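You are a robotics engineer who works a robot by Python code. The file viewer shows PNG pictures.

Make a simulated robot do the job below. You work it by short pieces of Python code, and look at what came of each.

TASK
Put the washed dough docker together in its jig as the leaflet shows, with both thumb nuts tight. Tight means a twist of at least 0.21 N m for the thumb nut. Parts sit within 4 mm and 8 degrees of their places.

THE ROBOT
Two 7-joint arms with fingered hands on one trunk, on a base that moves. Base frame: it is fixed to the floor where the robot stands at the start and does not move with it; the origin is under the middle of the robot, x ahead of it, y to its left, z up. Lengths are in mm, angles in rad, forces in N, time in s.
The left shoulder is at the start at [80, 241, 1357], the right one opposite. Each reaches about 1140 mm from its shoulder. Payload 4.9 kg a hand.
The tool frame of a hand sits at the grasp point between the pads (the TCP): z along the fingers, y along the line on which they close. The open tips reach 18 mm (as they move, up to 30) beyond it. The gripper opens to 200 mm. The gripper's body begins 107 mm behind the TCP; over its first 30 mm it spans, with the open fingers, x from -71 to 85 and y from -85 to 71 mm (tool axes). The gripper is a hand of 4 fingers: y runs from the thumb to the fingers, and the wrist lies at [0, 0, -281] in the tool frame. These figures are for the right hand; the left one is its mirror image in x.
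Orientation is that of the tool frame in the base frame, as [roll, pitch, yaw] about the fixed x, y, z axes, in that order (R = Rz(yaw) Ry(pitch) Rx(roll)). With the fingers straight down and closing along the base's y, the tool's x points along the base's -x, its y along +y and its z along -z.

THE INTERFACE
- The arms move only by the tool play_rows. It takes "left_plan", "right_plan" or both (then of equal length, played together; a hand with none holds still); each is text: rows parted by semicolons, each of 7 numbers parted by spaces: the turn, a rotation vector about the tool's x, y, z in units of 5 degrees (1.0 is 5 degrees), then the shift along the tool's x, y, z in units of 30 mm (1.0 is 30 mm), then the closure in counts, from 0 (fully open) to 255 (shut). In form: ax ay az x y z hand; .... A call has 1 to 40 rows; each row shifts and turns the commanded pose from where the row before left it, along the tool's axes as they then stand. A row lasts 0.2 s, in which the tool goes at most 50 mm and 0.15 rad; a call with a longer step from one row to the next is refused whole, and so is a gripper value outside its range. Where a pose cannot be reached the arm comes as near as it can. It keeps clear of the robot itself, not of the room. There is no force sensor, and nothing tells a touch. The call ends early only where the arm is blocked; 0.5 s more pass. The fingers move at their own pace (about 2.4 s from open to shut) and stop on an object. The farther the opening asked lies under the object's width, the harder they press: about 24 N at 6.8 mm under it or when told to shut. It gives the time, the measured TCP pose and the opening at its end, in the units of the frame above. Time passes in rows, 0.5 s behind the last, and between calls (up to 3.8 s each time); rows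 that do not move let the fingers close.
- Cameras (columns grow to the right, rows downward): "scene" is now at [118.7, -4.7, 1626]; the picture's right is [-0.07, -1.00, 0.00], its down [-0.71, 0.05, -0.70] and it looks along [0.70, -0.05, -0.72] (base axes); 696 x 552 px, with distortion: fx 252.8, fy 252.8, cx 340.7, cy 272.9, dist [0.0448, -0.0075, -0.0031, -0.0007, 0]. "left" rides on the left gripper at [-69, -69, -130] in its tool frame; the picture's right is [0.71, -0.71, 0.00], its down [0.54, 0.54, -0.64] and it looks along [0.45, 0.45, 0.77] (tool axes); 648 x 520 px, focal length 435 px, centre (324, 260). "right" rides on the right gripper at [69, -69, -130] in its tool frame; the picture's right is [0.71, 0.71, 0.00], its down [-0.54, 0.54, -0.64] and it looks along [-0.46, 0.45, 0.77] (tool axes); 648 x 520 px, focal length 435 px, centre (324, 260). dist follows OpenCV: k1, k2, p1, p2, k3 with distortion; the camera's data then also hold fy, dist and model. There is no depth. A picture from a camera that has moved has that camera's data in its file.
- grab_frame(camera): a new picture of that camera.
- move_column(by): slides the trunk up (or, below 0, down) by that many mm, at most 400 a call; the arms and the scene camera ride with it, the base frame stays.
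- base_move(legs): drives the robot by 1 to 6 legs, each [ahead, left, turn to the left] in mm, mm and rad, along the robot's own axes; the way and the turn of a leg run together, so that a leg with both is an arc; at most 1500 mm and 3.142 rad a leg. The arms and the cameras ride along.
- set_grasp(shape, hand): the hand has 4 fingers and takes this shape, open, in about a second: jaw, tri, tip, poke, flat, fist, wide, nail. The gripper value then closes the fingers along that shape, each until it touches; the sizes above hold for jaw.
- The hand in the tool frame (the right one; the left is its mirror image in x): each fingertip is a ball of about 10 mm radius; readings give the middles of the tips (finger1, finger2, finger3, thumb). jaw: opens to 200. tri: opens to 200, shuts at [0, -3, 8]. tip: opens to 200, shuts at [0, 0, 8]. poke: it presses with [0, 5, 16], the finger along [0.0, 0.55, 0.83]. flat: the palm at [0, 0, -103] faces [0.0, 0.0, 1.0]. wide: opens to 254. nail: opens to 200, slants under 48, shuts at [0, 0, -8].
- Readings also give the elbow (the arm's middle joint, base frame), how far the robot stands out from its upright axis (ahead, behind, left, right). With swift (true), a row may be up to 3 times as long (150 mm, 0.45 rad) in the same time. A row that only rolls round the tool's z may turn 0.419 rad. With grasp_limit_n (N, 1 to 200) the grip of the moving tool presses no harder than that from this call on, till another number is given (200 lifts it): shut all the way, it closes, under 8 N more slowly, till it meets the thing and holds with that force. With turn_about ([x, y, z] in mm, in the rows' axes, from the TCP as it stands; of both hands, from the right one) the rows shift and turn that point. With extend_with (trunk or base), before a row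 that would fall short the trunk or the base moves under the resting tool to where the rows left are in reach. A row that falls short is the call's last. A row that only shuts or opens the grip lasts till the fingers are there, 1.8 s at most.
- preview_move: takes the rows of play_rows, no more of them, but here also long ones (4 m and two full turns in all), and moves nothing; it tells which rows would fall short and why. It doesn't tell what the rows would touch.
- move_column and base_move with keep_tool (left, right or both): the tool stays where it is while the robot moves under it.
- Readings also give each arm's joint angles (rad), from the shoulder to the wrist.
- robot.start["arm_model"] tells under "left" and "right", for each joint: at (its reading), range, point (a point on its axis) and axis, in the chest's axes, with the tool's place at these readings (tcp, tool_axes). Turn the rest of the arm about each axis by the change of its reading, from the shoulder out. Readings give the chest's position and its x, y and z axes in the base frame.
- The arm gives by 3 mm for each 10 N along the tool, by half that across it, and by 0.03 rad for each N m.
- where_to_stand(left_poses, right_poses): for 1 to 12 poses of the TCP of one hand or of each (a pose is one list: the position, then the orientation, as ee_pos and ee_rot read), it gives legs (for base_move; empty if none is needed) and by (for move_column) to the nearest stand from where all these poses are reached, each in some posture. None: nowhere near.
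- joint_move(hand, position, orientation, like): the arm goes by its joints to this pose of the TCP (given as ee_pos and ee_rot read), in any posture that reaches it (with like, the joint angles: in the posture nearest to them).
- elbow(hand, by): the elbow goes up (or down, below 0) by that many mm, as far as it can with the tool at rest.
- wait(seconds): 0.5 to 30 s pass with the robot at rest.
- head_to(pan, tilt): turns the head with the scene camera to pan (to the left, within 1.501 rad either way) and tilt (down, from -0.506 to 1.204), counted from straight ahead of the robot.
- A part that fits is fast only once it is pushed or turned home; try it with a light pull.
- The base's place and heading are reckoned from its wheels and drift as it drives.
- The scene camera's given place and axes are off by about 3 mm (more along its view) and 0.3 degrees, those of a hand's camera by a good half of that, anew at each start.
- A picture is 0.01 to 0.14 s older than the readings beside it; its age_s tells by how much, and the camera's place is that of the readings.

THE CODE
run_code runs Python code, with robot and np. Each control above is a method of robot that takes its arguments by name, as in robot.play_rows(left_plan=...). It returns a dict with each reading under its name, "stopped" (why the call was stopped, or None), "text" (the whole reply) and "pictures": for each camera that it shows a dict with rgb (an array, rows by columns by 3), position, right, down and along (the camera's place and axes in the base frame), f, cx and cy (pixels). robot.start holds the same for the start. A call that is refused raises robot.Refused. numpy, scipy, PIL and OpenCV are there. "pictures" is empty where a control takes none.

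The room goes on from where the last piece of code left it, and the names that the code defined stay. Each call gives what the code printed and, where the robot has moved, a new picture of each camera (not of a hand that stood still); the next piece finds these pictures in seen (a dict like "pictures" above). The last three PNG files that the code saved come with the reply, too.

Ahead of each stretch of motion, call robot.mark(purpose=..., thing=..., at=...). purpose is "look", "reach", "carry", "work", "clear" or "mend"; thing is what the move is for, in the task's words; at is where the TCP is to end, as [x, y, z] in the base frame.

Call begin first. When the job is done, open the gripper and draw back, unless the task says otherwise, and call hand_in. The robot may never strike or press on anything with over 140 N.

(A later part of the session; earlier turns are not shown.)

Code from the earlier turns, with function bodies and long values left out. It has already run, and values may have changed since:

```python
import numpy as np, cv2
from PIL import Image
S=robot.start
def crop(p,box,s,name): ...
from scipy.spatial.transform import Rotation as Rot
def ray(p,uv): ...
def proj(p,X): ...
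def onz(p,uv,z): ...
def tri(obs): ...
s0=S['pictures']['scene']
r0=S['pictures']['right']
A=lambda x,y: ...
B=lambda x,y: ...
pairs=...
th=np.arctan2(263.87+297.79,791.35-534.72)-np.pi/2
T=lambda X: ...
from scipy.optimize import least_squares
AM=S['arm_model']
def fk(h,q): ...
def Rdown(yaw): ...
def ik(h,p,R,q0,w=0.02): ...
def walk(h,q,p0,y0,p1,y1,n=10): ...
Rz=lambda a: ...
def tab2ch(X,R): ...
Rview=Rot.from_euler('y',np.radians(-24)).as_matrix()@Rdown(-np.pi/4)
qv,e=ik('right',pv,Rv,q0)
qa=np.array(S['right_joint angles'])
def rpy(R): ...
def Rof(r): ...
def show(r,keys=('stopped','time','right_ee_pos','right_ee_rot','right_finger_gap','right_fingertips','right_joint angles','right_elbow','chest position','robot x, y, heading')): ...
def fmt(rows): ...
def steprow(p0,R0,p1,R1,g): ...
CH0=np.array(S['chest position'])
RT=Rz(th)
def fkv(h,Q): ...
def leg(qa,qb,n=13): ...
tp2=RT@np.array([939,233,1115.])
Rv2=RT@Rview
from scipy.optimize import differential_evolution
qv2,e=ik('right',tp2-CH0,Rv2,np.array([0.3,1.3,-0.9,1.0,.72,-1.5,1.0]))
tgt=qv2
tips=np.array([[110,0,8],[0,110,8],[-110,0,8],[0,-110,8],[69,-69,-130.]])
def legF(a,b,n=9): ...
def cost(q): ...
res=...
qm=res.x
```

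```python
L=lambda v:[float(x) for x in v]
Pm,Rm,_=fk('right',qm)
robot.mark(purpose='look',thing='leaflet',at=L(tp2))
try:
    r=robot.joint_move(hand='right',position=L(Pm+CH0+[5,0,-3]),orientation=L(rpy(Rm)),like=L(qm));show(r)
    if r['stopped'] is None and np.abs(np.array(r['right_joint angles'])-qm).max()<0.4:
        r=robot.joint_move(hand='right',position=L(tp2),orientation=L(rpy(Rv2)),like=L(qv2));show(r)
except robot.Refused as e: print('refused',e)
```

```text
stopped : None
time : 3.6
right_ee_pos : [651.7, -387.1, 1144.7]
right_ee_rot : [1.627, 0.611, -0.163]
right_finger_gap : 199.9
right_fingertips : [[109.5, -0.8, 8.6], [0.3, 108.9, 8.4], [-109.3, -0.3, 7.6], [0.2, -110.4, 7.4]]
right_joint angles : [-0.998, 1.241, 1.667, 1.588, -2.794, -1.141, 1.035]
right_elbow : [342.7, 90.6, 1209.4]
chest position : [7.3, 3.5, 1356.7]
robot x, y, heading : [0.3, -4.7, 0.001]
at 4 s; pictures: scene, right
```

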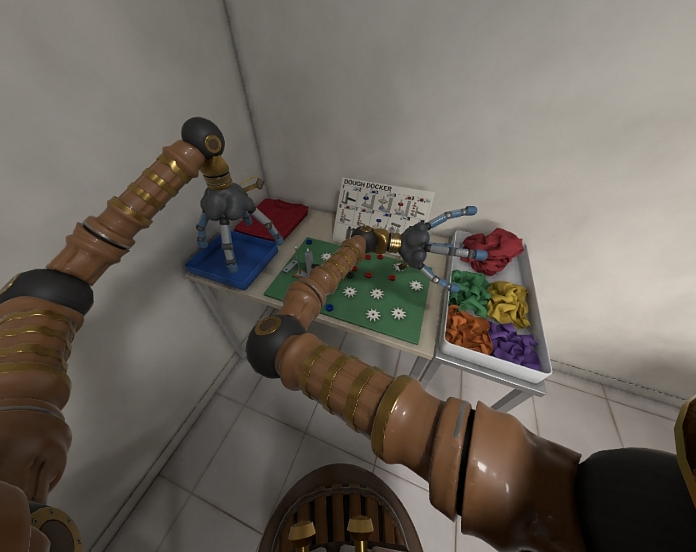

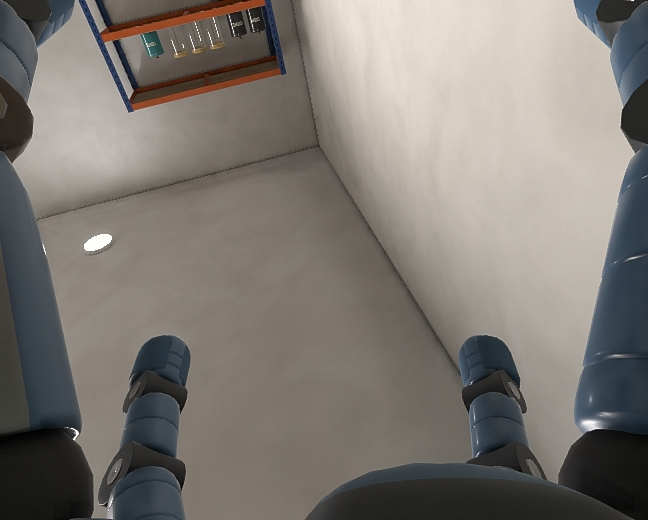

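```python
qc=np.array(r['right_joint angles'])
print(leg(qc,qv2)[:3])
for s in np.linspace(0,1,8):
    P,Q,pts=fk('right',qc+(qv2-qc)*s);F=(P+CH0+tips@Q.T)@RT
    print(round(s,2),T(P+CH0).round(),'maxx',F[:,0].max().round(),'minz',F[:,2].min().round(),'elb',T(pts[3]+CH0).round(),'wr',T(pts[5]+CH0).round())
pc=np.array(r['right_ee_pos']);Rc=Rof(r['right_ee_rot'])
print(np.degrees(Rot.from_matrix(Rc.T@Rv2).magnitude()))
print(robot.preview_move(right_plan=fmt([steprow(pc,Rc,tp2,Rv2,0)]))['text'])
s1=seen['scene']
crop(s1,(250,165,460,355),5,'a.png')
```

```text
(np.float64(430.7496908769769), np.float64(0.0), np.float64(1115.9694009263828))
0.0 [ 750.  -87. 1150.] maxx 840.0 minz 1059.0 elb [ 275.  225. 1211.] wr [ 685.  186. 1164.]
0.14 [ 839.  -78. 1234.] maxx 941.0 minz 1130.0 elb [ 351.  206. 1233.] wr [ 752.  170. 1333.]
0.29 [ 930.  -28. 1355.] maxx 1023.0 minz 1256.0 elb [ 419.  175. 1254.] wr [ 766.  162. 1481.]
0.43 [ 985.   66. 1482.] maxx 1048.0 minz 1385.0 elb [ 475.  133. 1271.] wr [ 747.  178. 1581.]
0.57 [ 995.  191. 1543.] maxx 1028.0 minz 1439.0 elb [ 523.   84. 1282.] wr [ 726.  216. 1619.]
0.71 [ 985.  299. 1484.] maxx 1033.0 minz 1379.0 elb [ 560.   28. 1287.] wr [ 728.  258. 1589.]
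0.86 [ 971.  323. 1318.] maxx 1033.0 minz 1234.0 elb [ 589.  -36. 1285.] wr [ 764.  273. 1500.]
1.0 [ 939.  233. 1115.] maxx 1013.0 minz 1076.0 elb [ 608. -108. 1279.] wr [ 825.  233. 1371.]
101.18127291759389
every row is in reach
right fingertips at the last pose, as now bent (base frame): [[919.0, -79.0, 1074.0], [1048.0, -137.0, 1137.0], [985.0, -278.0, 1138.0], [855.0, -221.0, 1075.0]]
at 4 s; pictures: scene, a.png
```

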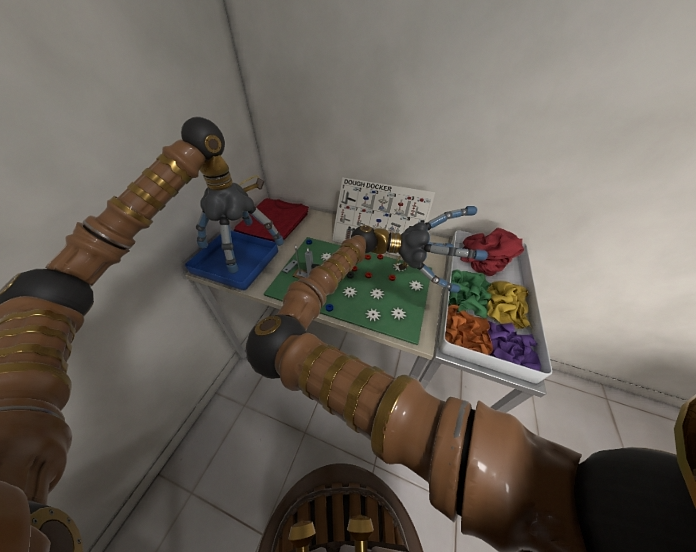

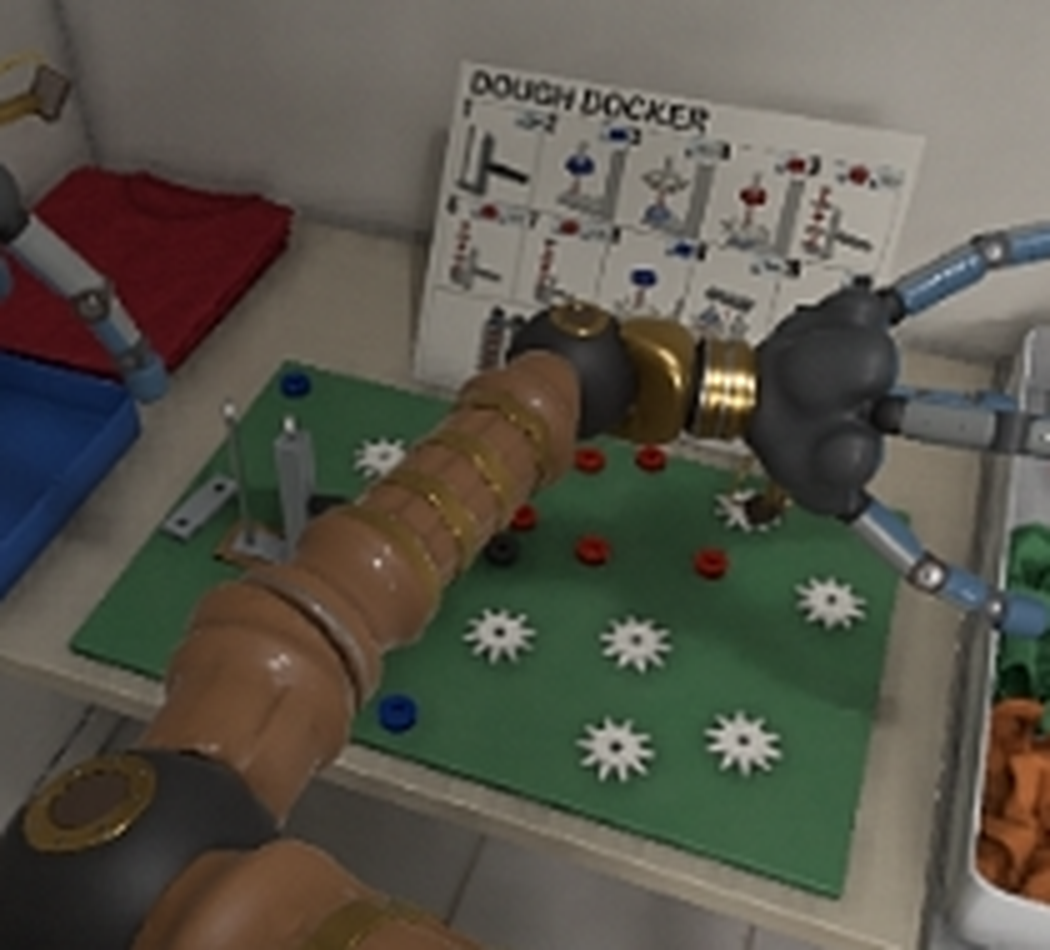

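```python
robot.mark(purpose='look',thing='leaflet',at=L(tp2))
r=robot.elbow(hand='right',by=-215);show(r)
qc=np.array(r['right_joint angles']);d=leg(qc,qv2);F,el=legF(qc,qv2);print(d[:3],F[...,0].max(),F[...,2].min())
if r['stopped'] is None and d[0]<180 and F[...,0].max()<1060 and F[...,2].min()>1020:
    try:
        r=robot.joint_move(hand='right',position=L(tp2),orientation=L(rpy(Rv2)),like=L(qv2));show(r)
    except robot.Refused as e: print('refused',e)
```

```text
stopped : None
time : 6.5
right_ee_pos : [651.9, -387.2, 1144.2]
right_ee_rot : [1.627, 0.614, -0.159]
right_finger_gap : 199.9
right_fingertips : [[109.5, -0.8, 8.6], [0.3, 108.9, 8.4], [-109.3, -0.3, 7.6], [0.2, -110.4, 7.4]]
right_joint angles : [-0.546, 0.553, 0.487, 1.59, -1.897, -1.745, 0.459]
right_elbow : [318.1, -118.9, 996.3]
chest position : [7.4, 0.3, 1357.0]
robot x, y, heading : [0.3, -4.7, 0.001]
(np.float64(104.602840556236), np.float64(0.0), np.float64(563.6246748484258)) 1013.3061190109235 1057.6388272707268
stopped : None
time : 12.3
right_ee_pos : [950.3, -178.2, 1113.4]
right_ee_rot : [2.838, 0.288, 1.885]
right_finger_gap : 199.9
right_fingertips : [[109.5, -0.8, 8.6], [0.3, 108.9, 8.4], [-110.3, 0.6, 8.3], [0.2, -110.4, 7.4]]
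right_joint angles : [0.344, 1.323, -1.098, 1.15, 0.759, -1.669, 0.244]
right_elbow : [507.0, -353.4, 1269.2]
chest position : [8.6, 1.2, 1358.5]
robot x, y, heading : [0.3, -4.7, 0.001]
at 12 s; pictures: scene, right
```

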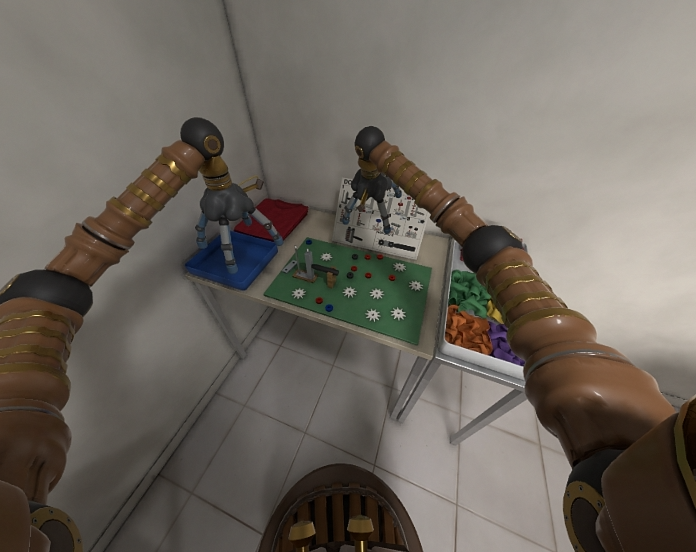

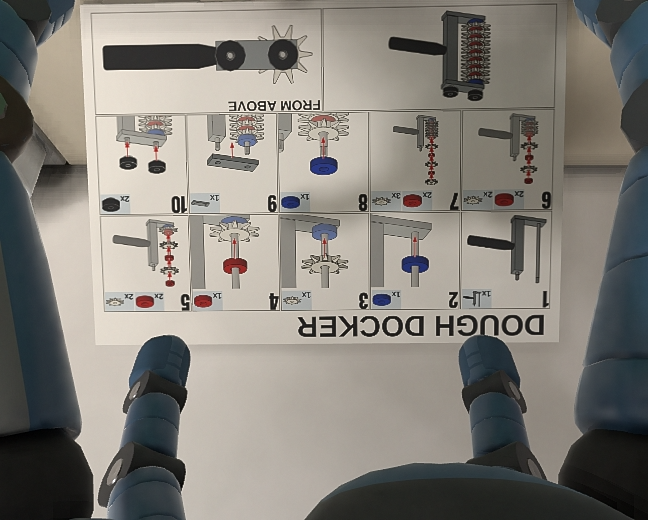

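```python
pl=seen['right'];s2=seen['scene']
fr=[robot.grab_frame(camera='right')['pictures']['right']['rgb'].astype(float) for i in range(4)]
avg=np.mean(fr,0).astype(np.uint8)
im=Image.fromarray(avg).rotate(180)
def cr(im,box,s,name):
    c=im.crop(box);c.resize((int(c.width*s),int(c.height*s)),Image.LANCZOS).save(name)
cr(im,(95,200,375,415),5,'a.png');cr(im,(275,200,555,415),5,'b.png');cr(im,(85,400,560,520),3.2,'c.png')
```

```text
at 12 s; pictures: a.png, b.png, c.png
```

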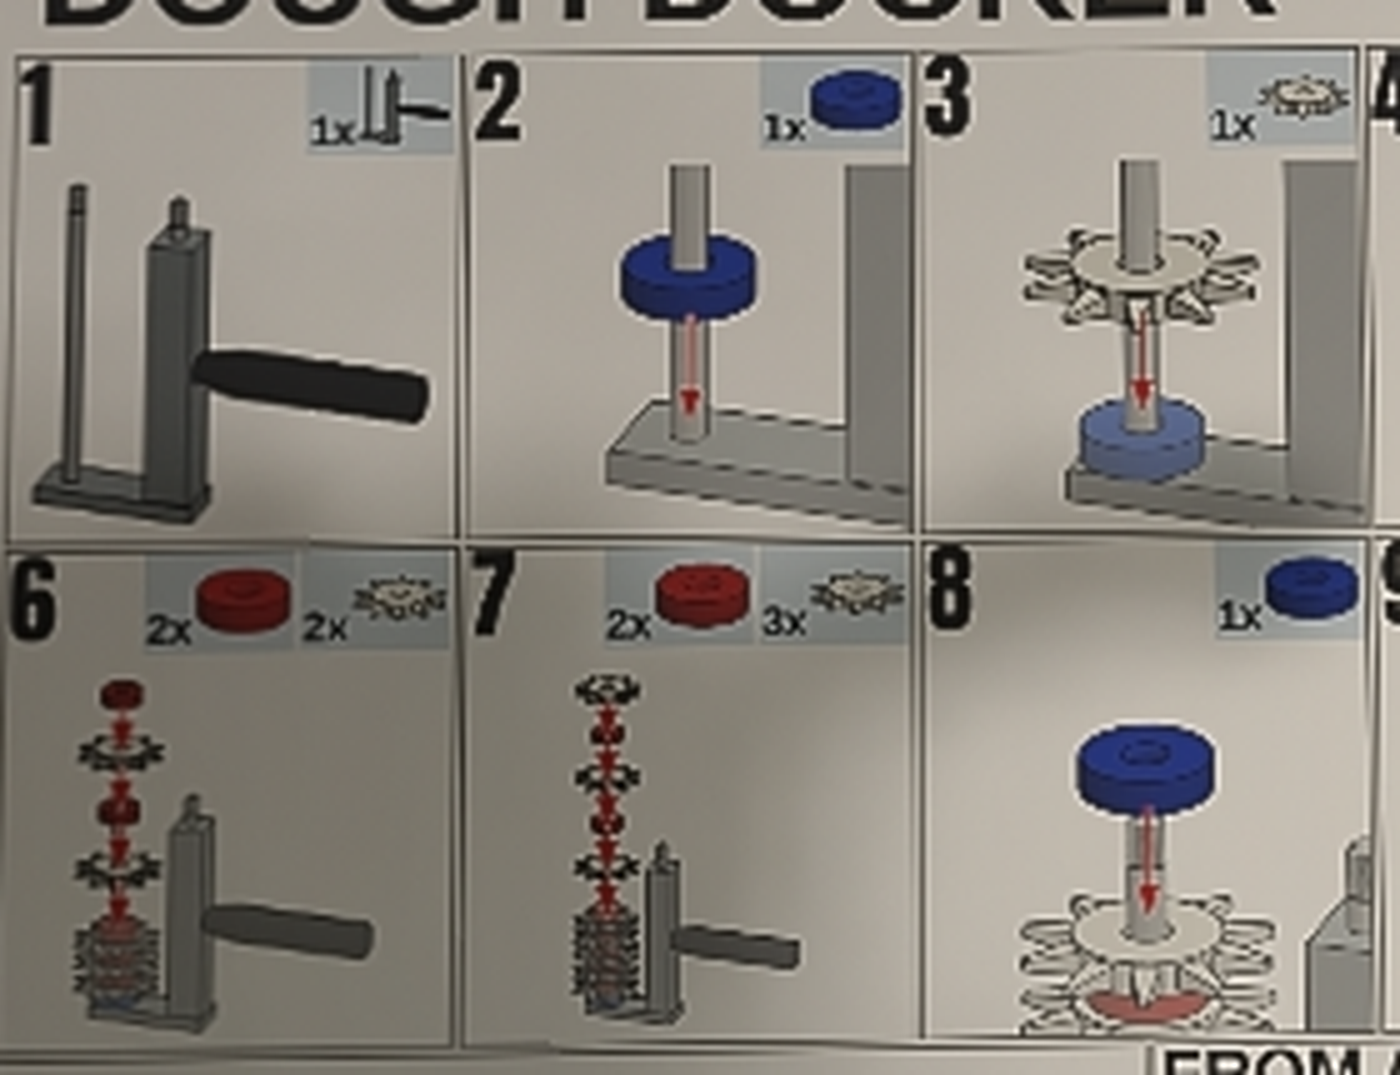

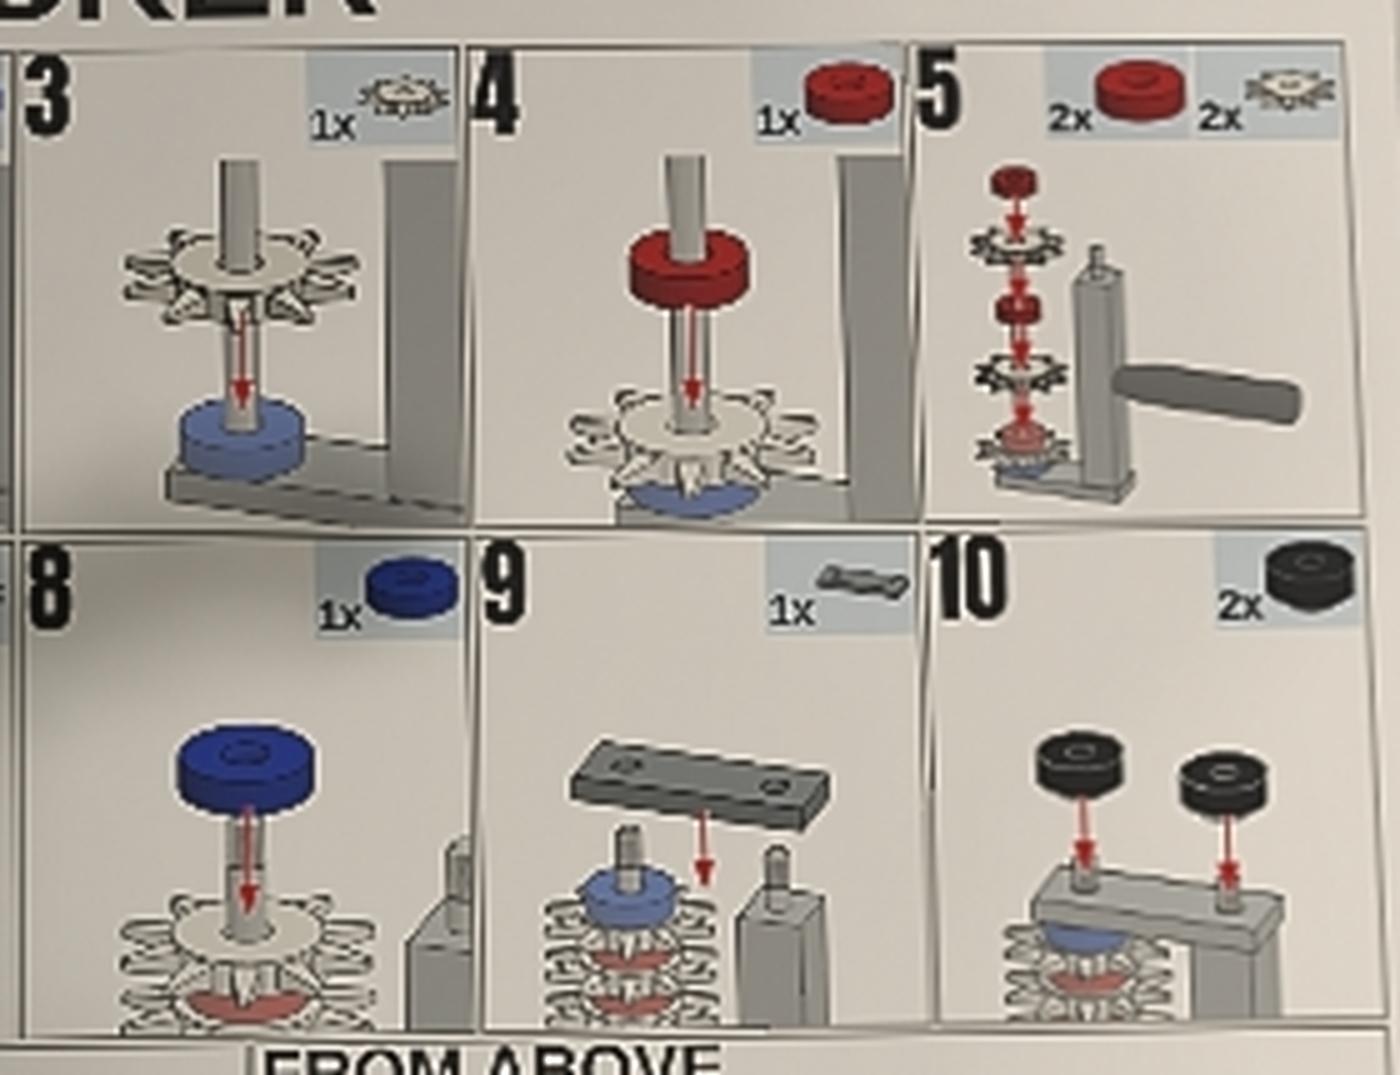

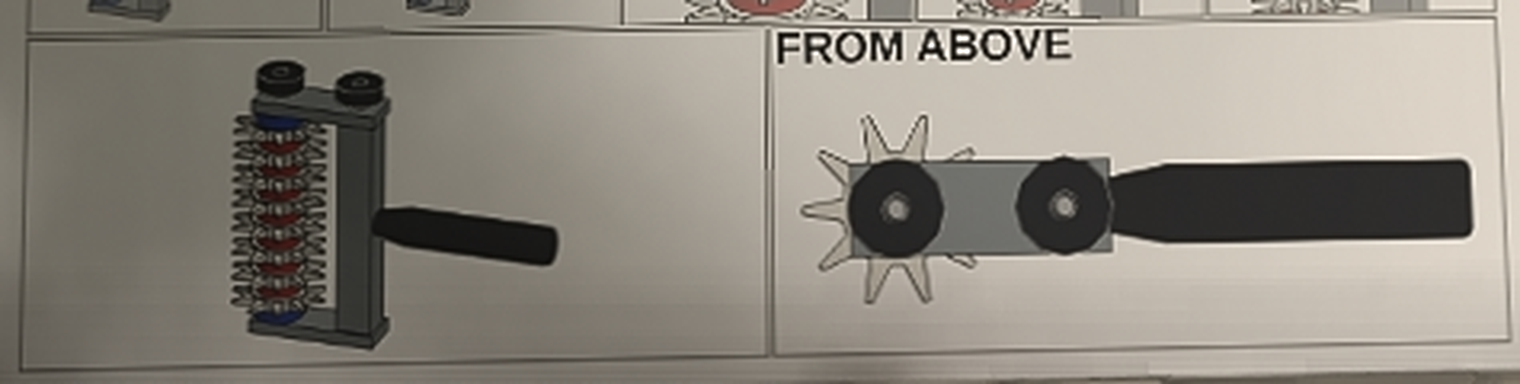

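```python
robot.mark(purpose='reach',thing='first blue washer',at=L(tp2))
r=robot.base_move(legs=[[272,62,0.13]],keep_tool='right');show(r);print(r['left_ee_pos'],r['left_elbow'],r['stands out'])
```

```text
stopped : None
time : 18.6
right_ee_pos : [952.1, -180.2, 1115.8]
right_ee_rot : [2.837, 0.291, 1.878]
right_finger_gap : 199.9
right_fingertips : [[109.5, -0.8, 8.6], [0.3, 108.9, 8.4], [-110.3, 0.6, 8.3], [0.2, -110.4, 7.4]]
right_joint angles : [1.051, 1.154, -1.253, 2.204, 0.918, -2.025, 0.597]
right_elbow : [659.0, -456.6, 1186.7]
chest position : [275.9, 80.8, 1358.4]
robot x, y, heading : [266.6, 80.5, 0.123]
[971.7, 426.2, 1139.8] [646.3, 626.0, 1255.8] [860.0, 300.0, 586.0, 672.0]
at 19 s; pictures: scene, left
```

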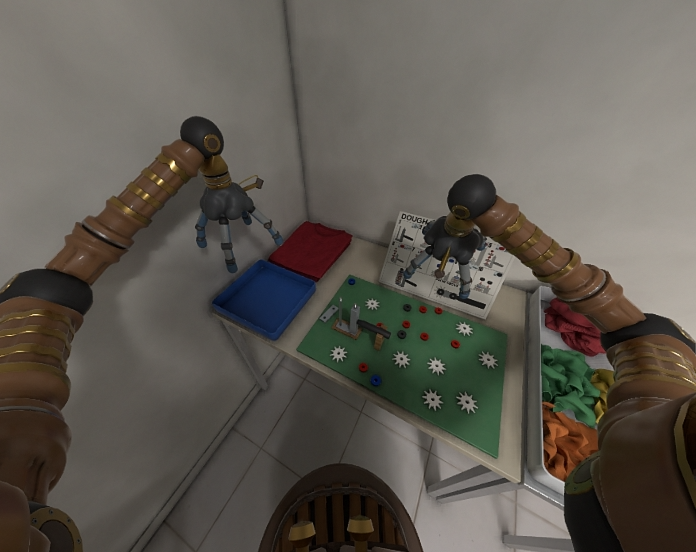

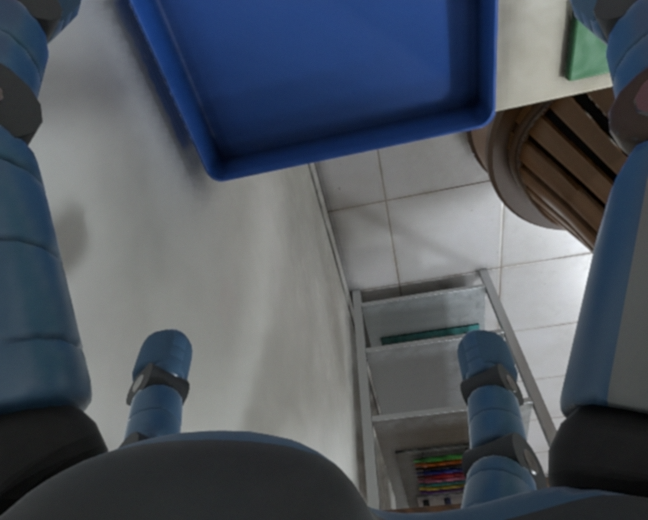

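```python
def grab(cam,n=1):
    ps=[robot.grab_frame(camera=cam) for i in range(n)]
    p=dict(ps[-1]['pictures'][cam]);p['rgb']=np.mean([q['pictures'][cam]['rgb'] for q in ps],0).round().astype(np.uint8)
    return p
g=robot.grab_frame(camera='scene');print(g.keys(),g['text'])
s3=grab('scene',4)
print({k:v for k,v in s3.items() if k!='rgb'})
crop(s3,(295,265,515,435),6,'a.png')
```

```text
dict_keys(['stopped', 'text', 'taken', 'pictures']) taken
{'position': array([ 388.1,   90. , 1625.3]), 'right': array([ 0.06, -1.  , -0.  ]), 'down': array([-0.72, -0.04, -0.7 ]), 'along': array([ 0.7 ,  0.04, -0.72]), 'f': 252.8, 'cx': 340.7, 'cy': 272.9, 'fy': 252.8, 'dist': array([ 0.04, -0.01, -0.  , -0.  ,  0.  ]), 'model': 'radial', 'age_s': 0.096}
at 19 s; pictures: a.png
```

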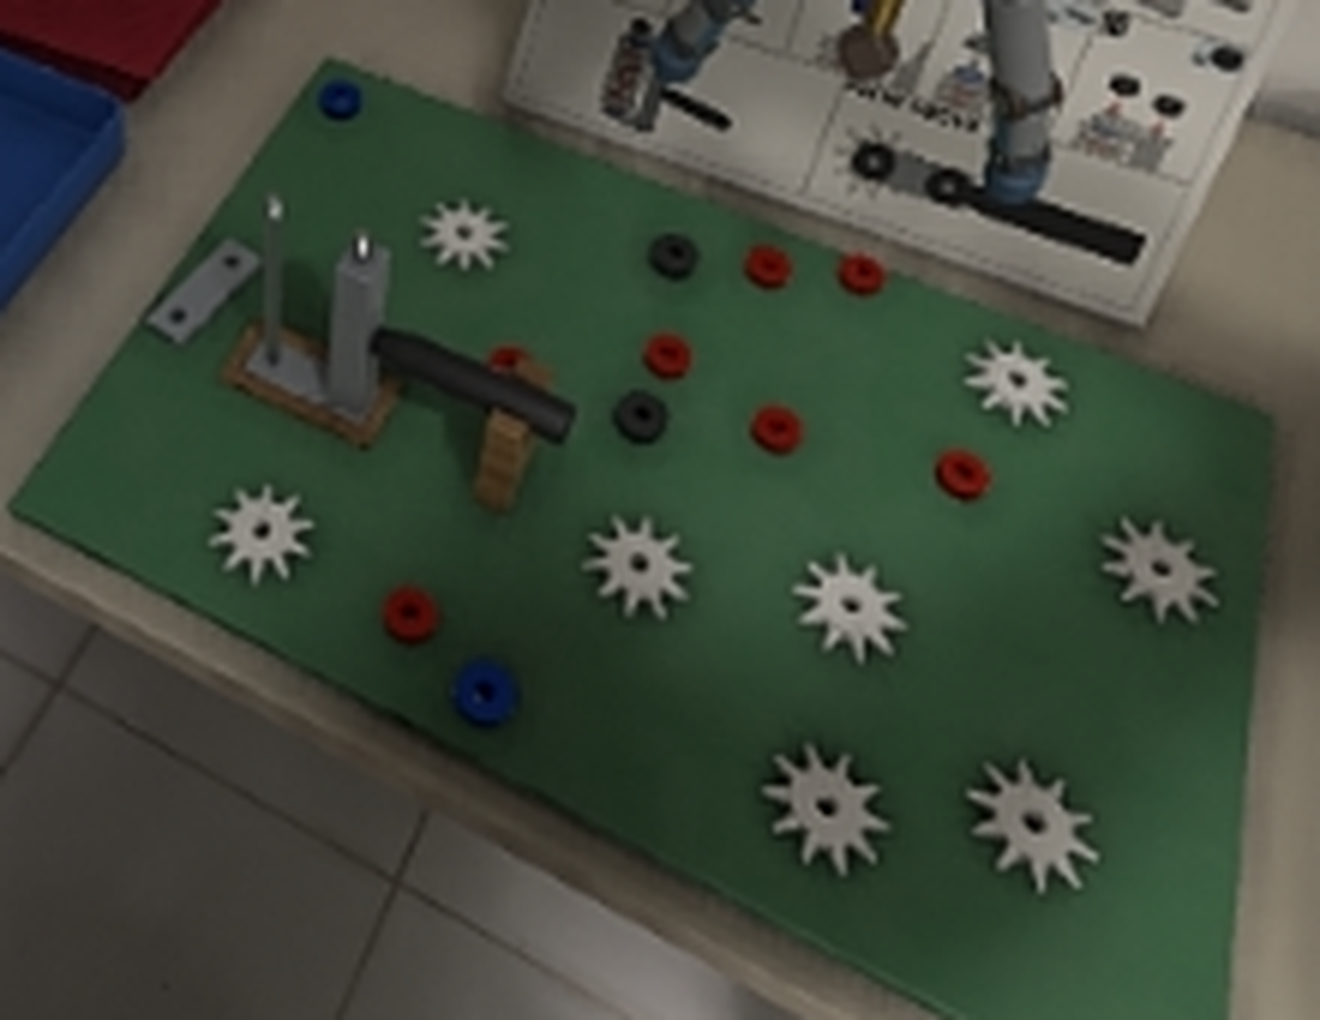

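```python
C=lambda x,y:(295+x/6-.5,265+y/6-.5)
px3={'b1':(484,690),'b2':(340,99),'r1':(409,611),'r2':(963,472),'r3':(777,427),'r4':(668,354),'r5':(768,265),'r6':(862,272),'r7':(511,365),
'w1':(1035,820),'w2':(826,805),'w3':(850,605),'w4':(638,563),'w5':(262,530),'w6':(464,232),'w7':(1016,378),'w8':(1159,568),'k1':(642,413),'k2':(674,254),'pA':(177,316),'pB':(232,261)}
PT={}
for k,v in px3.items():
    PT[k]=T(onz(s3,C(*v),842 if k[0]=='k' else 838));print(k,PT[k].round(1), T(tri([(s3,C(*v)),(r0,B(*pairs[k][1]))])[0]).round(1) if k in pairs else '')
print('axle tip',*[T(x) if i==0 else x for i,x in enumerate(tri([(s3,C(274,200)),(s0,A(227,403))]))])
print('stud tip',*[T(x) if i==0 else x for i,x in enumerate(tri([(s3,C(362,236)),(s0,A(288,420))]))])
print('axle base',T(onz(s3,C(273,360),840)))
for z in (970,980,990,1000):print(z,T(onz(s3,C(274,200),z)),T(onz(s3,C(362,236),z)))
for v in [(10,512),(328,58),(1270,415)]:print(T(onz(s3,C(*v),830)))
print(np.array(s3['right']).tolist(),np.array(s3['down']).tolist())
```

```text
b1 [638.5 294.6 838. ] [637.8 294.6 836.8]
b2 [971.4 540.8 838. ] [972.5 541.6 835.6]
r1 [658.1 345.4 838. ] [657.  345.4 837.3]
r2 [879.5 103.  838. ] [879.5 102.9 837.2]
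r3 [858.5 202.4 838. ] [858.5 202.4 836.7]
r4 [876.8 273.2 838. ] [876.7 273.3 836.4]
r5 [970.3 237.8 838. ] [970.8 237.9 836.3]
r6 [992.6 184.5 838. ] 
r7 [825.  353.9 838. ] 
w1 [706.8  39.4 838. ] [705.3  39.8 839.2]
w2 [666.  128.3 838. ] [665.5 128.4 838.4]
w3 [771.5 140.8 838. ] [771.6 140.8 838.4]
w4 [740.9 246.9 838. ] [740.6 246.9 838.2]
w5 [661.7 436.1 838. ] [659.9 435.7 839.2]
w6 [904.2 418.1 838. ] [903.1 417.9 838.6]
w7 [957.5  87.1 838. ] 
w8 [870.5   1.1 838. ] 
k1 [827.9 274.  842. ] [825.6 274.  842.8]
k2 [947.6 292.6 842. ] [946.3 292.6 842.1]
pA [761.1 549.5 838. ] 
pB [813.6 539.8 838. ] 
axle tip [ 755.02  477.44 1001.74] [0.5, 0.5]
stud tip [759.09 428.11 996.46] [0.5, 0.5]
axle base [759.81 481.48 840.  ]
970 [776.95 489.7  970.  ] [777.33 436.19 970.  ]
980 [769.91 485.93 980.  ] [770.28 433.25 980.  ]
990 [762.87 482.17 990.  ] [763.24 430.3  990.  ]
1000 [ 755.83  478.41 1000.  ] [ 756.19  427.36 1000.  ]
[608.64 568.64 830.  ]
[1010.24  569.47  830.  ]
[1007.1   -47.06  830.  ]
[0.0586, -0.9983, -0.0001] [-0.7153, -0.0419, -0.6976]
at 19 s; pictures: none, as the robot has not moved
```

```python
from scipy.spatial.transform import Slerp
LOG=[]
def meas(r): return RT.T@np.array(r['right_ee_pos']),RT.T@Rof(r['right_ee_rot'])
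def yawof(R):
    M=R@np.diag([-1.,1,-1]);return np.arctan2(M[1,0]-M[0,1],M[0,0]+M[1,1])
def tiltof(R): return R[:2,2]
def tpic(p):
    q=dict(p)
    for k in('position','right','down','along'): q[k]=RT.T@np.array(p[k],float)
    return q
CMD={}
def mark(purpose,thing,p): robot.mark(purpose=purpose,thing=thing,at=L(RT@np.array(p,float)))
def play(poses,**kw):
    # poses: list of (p,R,g) in table frame
    rows=[];p,R=CMD['p'],CMD['R']
    for p1,R1,g in poses:
        rows.append(steprow(p,R,np.array(p1,float),R1,g));p,R=np.array(p1,float),R1
    r=robot.play_rows(right_plan=fmt(rows),**kw)
    CMD.update(p=p,R=R,g=poses[-1][2])
    m,Rm=meas(r);CMD['r']=r
    print('t %.1f'%r['time'],'stop',r['stopped'],'pos',m.round(1),'err',(m-p).round(1),'yaw %.1f'%np.degrees(yawof(Rm)),'roterr',np.degrees(Rot.from_matrix(Rm@R.T).as_rotvec()).round(2),'gap',r['right_finger_gap'])
    LOG.append(dict(p=p,R=R,m=m,Rm=Rm,r={k:v for k,v in r.items() if k!='pictures'}))
    return r
def path(pts,R1=None,g=None,vmax=42,acc=14,rad=40,rmax=0.13,rspan=(0,1),gat=0.0,vend=0):
    # rounded polyline from CMD through pts, eased speed (mm per row)
    P=[CMD['p']]+[np.array(x,float) for x in pts];R0=CMD['R'];R1=R0 if R1 is None else R1;g=CMD['g'] if g is None else g
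    D=[P[0]]
    for i in range(1,len(P)-1):
        a,b,c=P[i-1],P[i],P[i+1];la,lc=np.linalg.norm(b-a),np.linalg.norm(c-b)
        ra=min(rad,la*.5);rc=min(rad,lc*.5)
        u,v=b+(a-b)*ra/la,b+(c-b)*rc/lc
        for t in np.linspace(0,1,12):D.append((1-t)**2*u+2*t*(1-t)*b+t*t*v)
    D.append(P[-1]);D=np.array(D);s=np.r_[0,np.cumsum(np.linalg.norm(np.diff(D,axis=0),axis=1))];Lx=s[-1]
    ang=Rot.from_matrix(R0.T@R1).magnitude()
    for n in range(1,41):
        v=np.array([min(vmax,acc*(i+.7),acc*(n-i-.3)+vend) for i in range(n)])
        if v.sum()<Lx and n<40: continue
        u=np.cumsum(v)/v.sum();w=np.clip((u-rspan[0])/(rspan[1]-rspan[0]),0,1)
        if np.diff(np.r_[0,w]).max()*ang<=rmax:break
    sl=Slerp([0,1],Rot.from_matrix([R0,R1]))
    return [(np.array([np.interp(x*Lx,s,D[:,k]) for k in range(3)]),sl(y).as_matrix(),g if x>=gat else CMD['g']) for x,y in zip(u,w)]
def preview(poses):
    rows=[];p,R=CMD['p'],CMD['R']
    for p1,R1,g in poses:
        rows.append(steprow(p,R,np.array(p1,float),R1,g));p,R=np.array(p1,float),R1
    return robot.preview_move(right_plan=fmt(rows))['text']
def state():
    r=CMD['r'];print('tips',r['right_fingertips'],'q',r['right_joint angles'],'chest',r['chest position'])
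m,Rm=meas(r);CMD.update(p=m,R=Rm,g=0)
D2R=np.pi/180
hov=np.array([638.5,294.6,930])
ps=path([(700,280,1030),hov],Rdown(-45*D2R),g=200,rad=80)
txt=preview(ps);print(len(ps),txt)
if txt.startswith('every'):
    mark('reach','first blue washer',(638.5,294.6,834))
    r=robot.set_grasp(shape='nail',hand='right');show(r)
    r=play(ps);state()
```

```text
12 every row is in reach
right fingertips at the last pose, as now bent (base frame): [[665.0, 106.0, 921.0], [805.0, 41.0, 921.0], [742.0, -100.0, 921.0], [600.0, -35.0, 921.0]]
stopped : None
time : 19.5
right_ee_pos : [952.1, -180.1, 1115.8]
right_ee_rot : [2.837, 0.291, 1.878]
right_finger_gap : 199.9
right_fingertips : [[144.2, 0.1, -12.3], [0.3, 108.9, 8.4], [-144.3, -0.3, -12.2], [0.2, -110.4, 7.4]]
right_joint angles : [1.051, 1.154, -1.253, 2.204, 0.918, -2.025, 0.597]
right_elbow : [659.0, -456.6, 1186.7]
chest position : [275.7, 80.9, 1358.4]
robot x, y, heading : [266.4, 80.4, 0.123]
t 22.4 stop None pos [637.3 294.5 930.6] err [-1.2 -0.1  0.6] yaw -45.0 roterr [-0.11 -0.06 -0.03] gap 47.3
tips [[142.1, 0.1, -10.9], [0.5, 30.7, -9.2], [-143.0, -0.1, -11.3], [0.1, -35.9, -1.9]] q [0.881, 1.295, -1.878, 2.426, 1.155, -1.588, 1.353] chest [276.6, 82.0, 1356.4]
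at 22 s; pictures: scene, right
```

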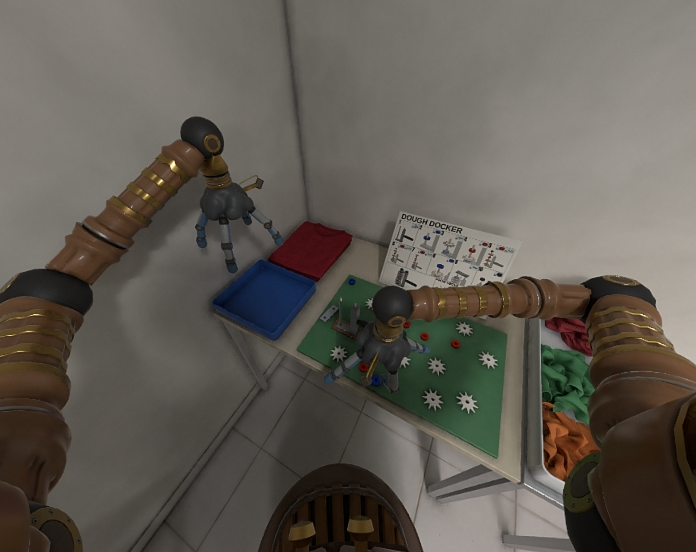

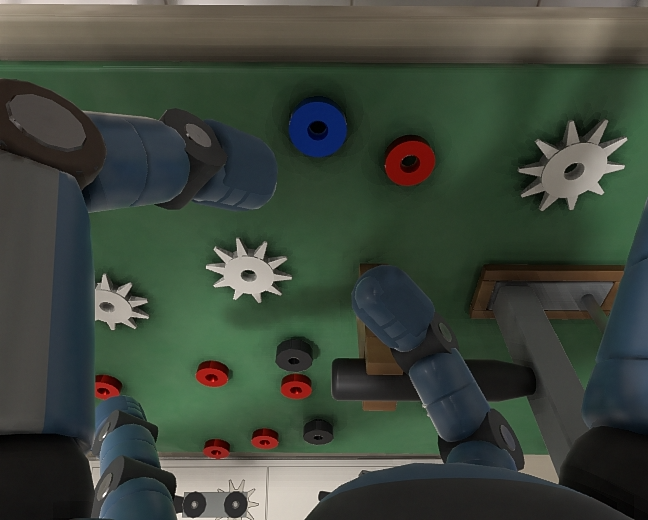

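```python
r1p=grab('right',4);h1=tpic(r1p);st3=tpic(s3);rt0=tpic(r0)
print(h1['position'],h1['along'])
crop(h1,(275,85,455,205),7,'a.png');crop(h1,(500,105,640,225),8,'b.png');crop(h1,(185,320,345,465),7,'c.png')
```

```text
[ 539.37  293.83 1058.9 ] [ 0.64 -0.   -0.77]
at 22 s; pictures: a.png, b.png, c.png
```

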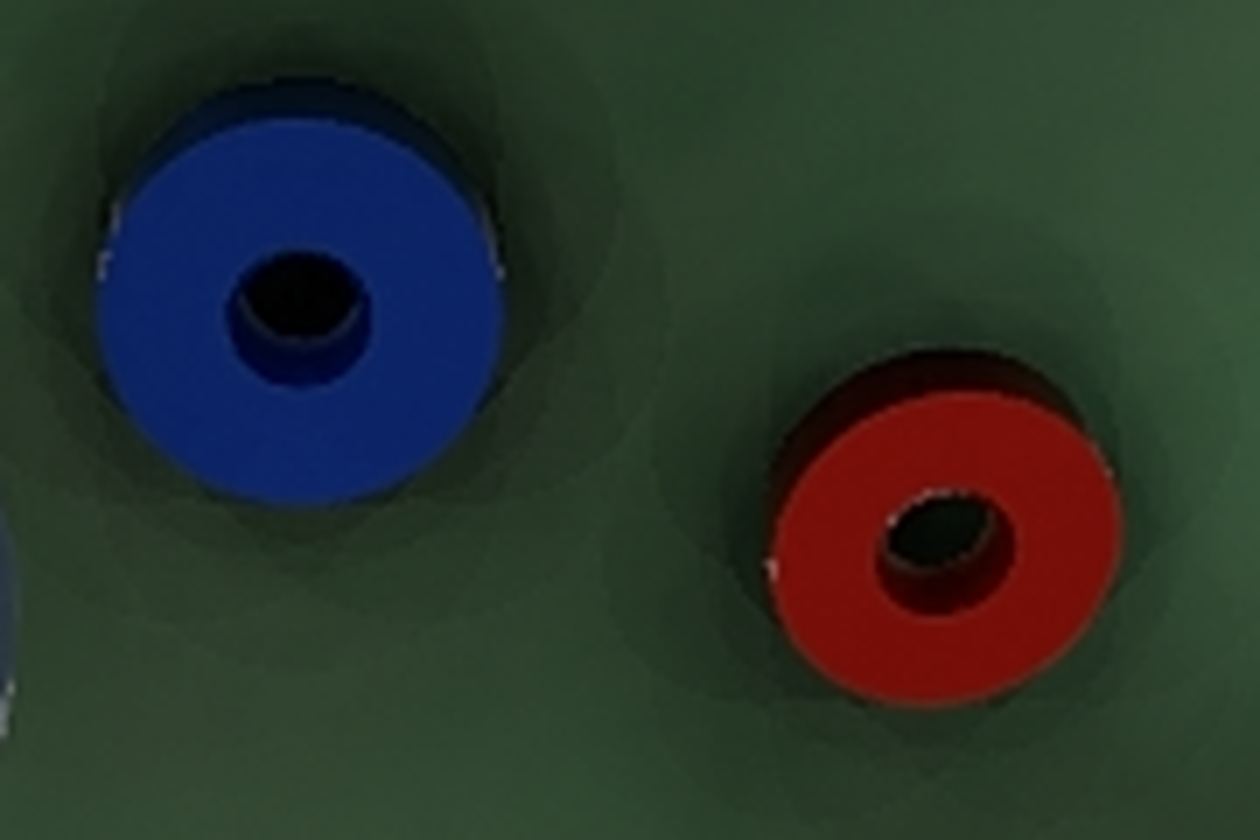

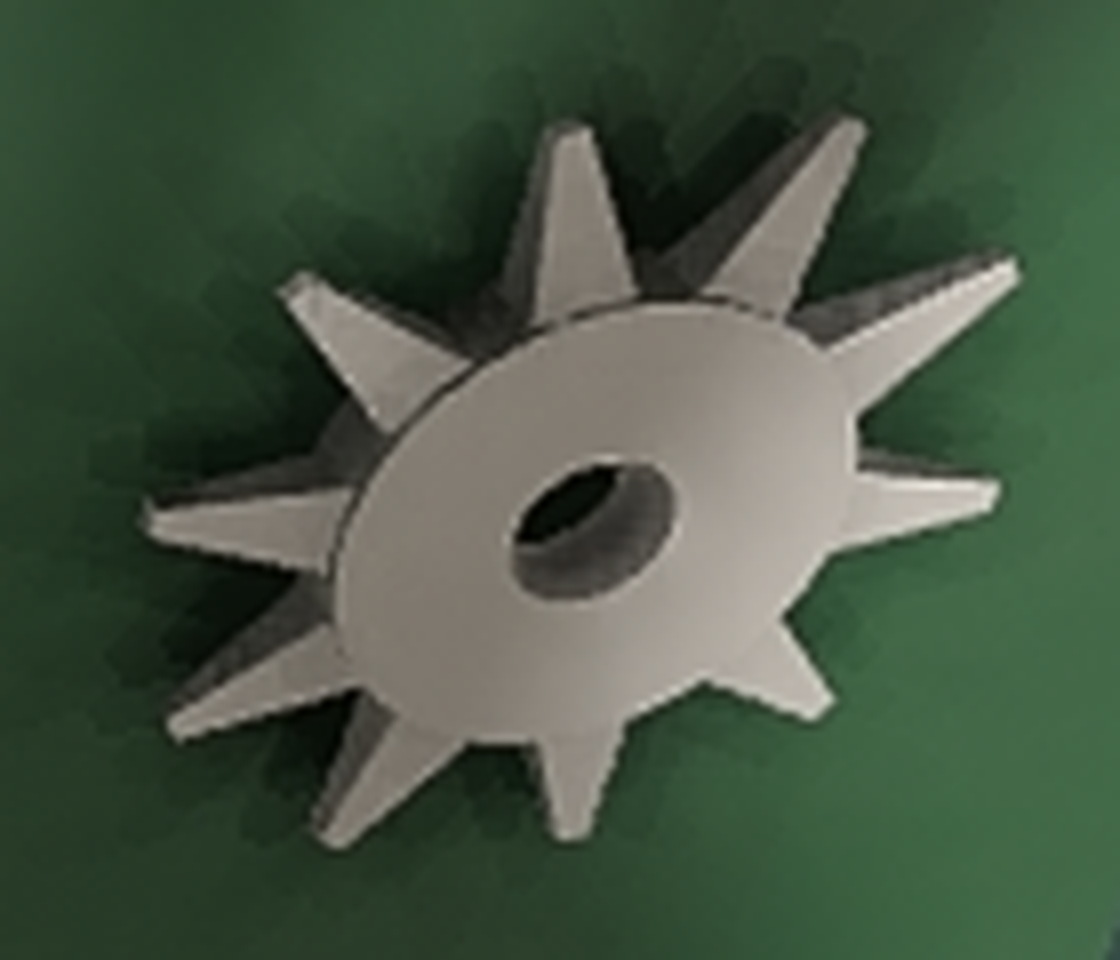

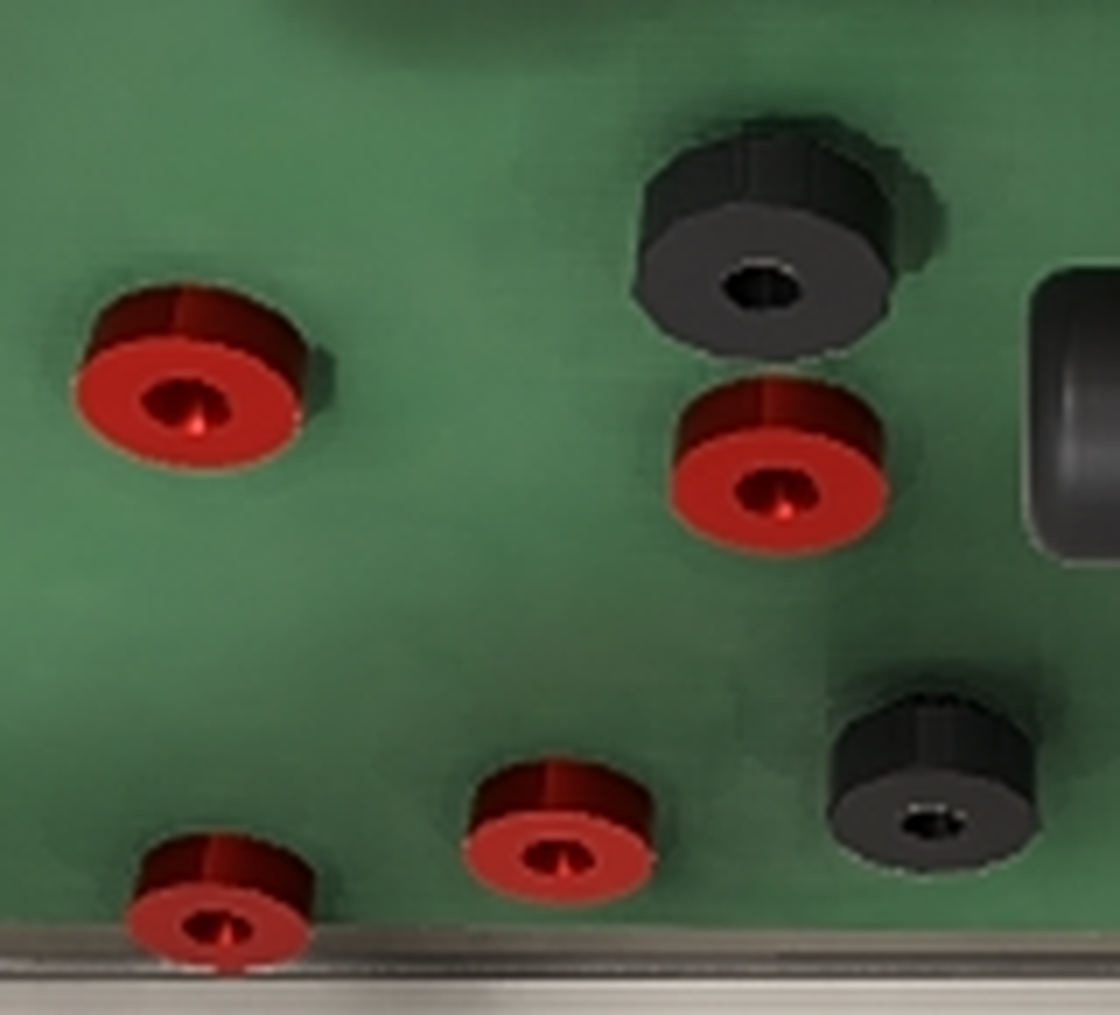

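```python
from scipy.ndimage import map_coordinates,gaussian_filter
def feat(p,kind):
    a=p['rgb'].astype(float)
    if kind=='r': return a[...,0]-0.5*a[...,1]
    if kind=='b': return a[...,2]-0.7*a[...,1]
    if kind=='w': return a[...,0]
    if kind=='k': return a[...,0]-a[...,1]*.8
    if kind=='g': return a.mean(2)
def circ(c,R,a,n=None):
    if n is None: u,v=np.array([1.,0,0]),np.array([0,1.,0])
    else:
        n=n/np.linalg.norm(n);u=np.array([1.,0,0])-n*n[0];u/=np.linalg.norm(u);v=np.cross(n,u)
    return np.array(c)+R*(np.cos(a)[:,None]*u+np.sin(a)[:,None]*v)
def edges(p,F,c,R,sign,win=4,N=90,thr=6,n=None,arc=None):
    a=np.linspace(0,2*np.pi,N,endpoint=False) if arc is None else np.linspace(arc[0],arc[1],N)
    U=proj(p,circ(c,R,a,n));Tn=proj(p,circ(c,R,a+.01,n))-U;Nn=np.stack([Tn[:,1],-Tn[:,0]],1);Nn/=np.linalg.norm(Nn,axis=1)[:,None]
    Nn*=np.sign(((U-proj(p,c))*Nn).sum(1))[:,None]
    t=np.arange(-win,win+.01,.25);Q=U[:,None]+t[None,:,None]*Nn[:,None]
    V=map_coordinates(gaussian_filter(F,.6),[Q[...,1],Q[...,0]],order=3,mode='nearest')
    G=np.gradient(V,.25,axis=1);G=np.abs(G) if sign==0 else G*sign
    out=[]
    for i in range(len(a)):
        j=G[i].argmax()
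        if 0<j<len(t)-1 and G[i,j]>thr:
            d=.5*(G[i,j-1]-G[i,j+1])/(G[i,j-1]-2*G[i,j]+G[i,j+1]);out.append(U[i]+(t[j]+d*.25)*Nn[i])
    return np.array(out).reshape(-1,2)
def back(p,E,c,n=None):
    n=np.array([0,0,1.]) if n is None else n
    d=((E[:,0]-p['cx'])/p['f'])[:,None]*p['right']+((E[:,1]-p['cy'])/p['f'])[:,None]*p['down']+p['along']
    return p['position']+d*(((np.array(c)-p['position'])@n)/(d@n))[:,None]
def fitring(p,kind,c,R,sign=-1,wins=(6,3,1.5),thr=6,arc=None,fixR=False):
    c=np.array(c,float);F=feat(p,kind)
    for w in wins:
        E=edges(p,F,c,R,sign,w,thr=thr,arc=arc)
        if len(E)<10: return c,R,9,0,E
        X=back(p,E,c)
        f=least_squares(lambda v:np.hypot(X[:,0]-v[0],X[:,1]-v[1])-(R if fixR else v[2]),[c[0],c[1],R],loss='cauchy',f_scale=.12)
        c[:2]=f.x[:2];R=R if fixR else f.x[2]
    ok=np.abs(f.fun)<.4
    return c,R,float(np.std(f.fun[ok])),int(ok.sum()),E[ok]
for k,uv,R in [('b1',(317.5,129),15.5),('r1',(410,163),14),('r3',(211.5,377),14),('r4',(296,389.5),14),('r5',(264.5,442),14),('r6',(216,452),14)]:
    c=onz(h1,uv,837)
    o=fitring(h1,k[0],c,R,wins=(3,1.5));i=fitring(h1,k[0],o[0],5.6,sign=1,wins=(2,1.2))
    print(k,o[:4],i[:4],PT[k])
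    X,e=tri([(h1,proj(h1,o[0])),(st3,C(*px3[k]))]);print('   with scene',X,e)
for k,uv in [('w5',(573.8,170.5)),('w4',(249,275))]:
    print(k,fitring(h1,'w',onz(h1,uv,838),5.6,sign=1,wins=(3,1.5))[:4],PT[k])
W=lambda x,y:(500+x/8-.5,105+y/8-.5)
tp5=np.array([onz(h1,W(*v),835) for v in [(572,125),(853,122),(1013,267),(996,494),(823,710),(572,838),(328,838),(174,726),(150,520),(293,285)]])
c=tp5.mean(0);print(c,np.hypot(*(tp5-c)[:,:2].T),np.degrees(np.arctan2(*(tp5-c)[:,1::-1].T)))
```

```text
b1 (array([635.57, 289.85, 837.  ]), np.float64(15.391345180135719), 0.08587192207278208, 89) (array([635.66, 289.84, 837.  ]), np.float64(5.400157033078464), 0.08614593634154781, 90) [638.51 294.59 838.  ]
   with scene [618.34 291.15 881.83] [2.1, 2.1]
r1 (array([655.15, 341.46, 837.  ]), np.float64(13.911192372516759), 0.05920349355280922, 90) (array([655.27, 341.55, 837.  ]), np.float64(5.4091095882179), 0.11823766426721975, 90) [658.07 345.44 838.  ]
   with scene [677.89 351.1  792.97] [0.3, 0.3]
r3 (array([858.75, 196.14, 837.  ]), np.float64(13.954384481532088), 0.1521210532511062, 90) (array([858.5 , 196.21, 837.  ]), np.float64(5.260668750141494), 0.12457690423682756, 75) [858.51 202.4  838.  ]
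   with scene [854.18 200.26 841.78] [2.8, 2.8]
r4 (array([877.16, 268.14, 837.  ]), np.float64(13.918443489545734), 0.14608510229492977, 90) (array([877.01, 268.24, 837.  ]), np.float64(5.28193819316587), 0.10528175630783054, 74) [876.76 273.16 838.  ]
   with scene [875.34 270.7  838.93] [2.5, 2.5]
r5 (array([971.06, 232.02, 837.  ]), np.float64(13.874440420520662), 0.1535304957555044, 90) (array([970.72, 232.14, 837.  ]), np.float64(5.139981354324336), 0.1432943680074197, 78) [970.31 237.82 838.  ]
   with scene [968.03 235.18 839.44] [2.8, 2.8]
r6 (array([992.67, 178.54, 837.  ]), np.float64(13.739064744093472), 0.1559953686926988, 62) (array([992.52, 178.52, 837.  ]), np.float64(5.200171573381422), 0.1243438583090832, 75) [992.59 184.47 838.  ]
   with scene [989.71 182.07 839.59] [2.8, 2.8]
w5 (array([659.13, 434.54, 838.  ]), np.float64(5.444889563996074), 0.06869506290923816, 90) [661.7  436.11 838.  ]
w4 (array([738.99, 241.65, 838.  ]), np.float64(5.371171099941024), 0.08665887537184365, 90) [740.89 246.86 838.  ]
[658.7 434.2 835. ] [29.78 29.39 29.53 29.76 29.88 29.88 29.3  29.32 29.74 30.17] [-159.96  163.68  127.81   92.05   56.01   20.13  -16.56  -51.71  -87.91 -123.7 ]
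at 22 s; pictures: none, as the robot has not moved
```

```python
def intool(p,m,Rm):
    q=dict(p);q['position']=Rm.T@(p['position']-m)
    for k in('right','down','along'):q[k]=Rm.T@p[k]
    return q
for nm,p,rr in [('start',rt0,S),('leaflet',tpic(pl),None),('hover',h1,CMD['r'])]:
    if rr is None: rr={'right_ee_pos':[950.3,-178.2,1113.4],'right_ee_rot':[2.838,0.288,1.885]}
    q=intool(p,*meas(rr));print(nm,q['position'],q['right'].round(4).tolist(),q['along'].round(4).tolist())
def overlay(p,box,s,name,curves=(),pts=(),gain=1):
    a=np.clip(255*(p['rgb']/255.)**(1/gain),0,255).astype(np.uint8)
    im=Image.fromarray(a).crop(box);im=np.array(im.resize((int(im.width*s),int(im.height*s)),Image.LANCZOS))
    f=lambda U:(((np.atleast_2d(U)-box[:2])+.5)*s)
    for U in curves: cv2.polylines(im,[(f(U)*16).astype(np.int32)],False,(255,255,0),1,cv2.LINE_AA,4)
    for U in pts:
        for u in f(U): cv2.circle(im,(int(u[0]),int(u[1])),2,(255,0,255),-1)
    Image.fromarray(im).save(name)
AA=np.linspace(0,2*np.pi,60)
def ball(p,c,R=10): return proj(p,circ(c,R,AA,np.array(c)-p['position']))
n_al=np.array([-69,69,117.]);n_al=np.array([-np.sin(np.radians(40))/2**.5,np.sin(np.radians(40))/2**.5,np.cos(np.radians(40))])
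NOM=dict(position=np.array([69,-69,-130.]),right=np.array([1,1,0])/2**.5,along=n_al,f=435.,cx=323.5,cy=259.5);NOM['down']=np.cross(NOM['along'],NOM['right'])
q=dict(NOM,rgb=h1['rgb'])
overlay(q,(150,80,500,400),3.5,'a.png',[ball(q,c) for c in CMD['r']['right_fingertips']],gain=1.4)
q=dict(NOM,rgb=pl['rgb'])
overlay(q,(100,300,550,440),3,'b.png',[ball(q,c) for c in [[0,109.5,8],[-109.5,0,8]]],gain=1.4)
```

```text
start [  69.8   -68.88 -130.5 ] [0.7064, 0.7078, 0.0008] [-0.4551, 0.4533, 0.7664]
leaflet [  67.99  -68.67 -129.4 ] [0.7076, 0.7066, 0.0013] [-0.4557, 0.4549, 0.7651]
hover [  68.47  -69.79 -128.4 ] [0.7079, 0.7064, 0.0003] [-0.4542, 0.4548, 0.766]
at 22 s; pictures: a.png, b.png
```

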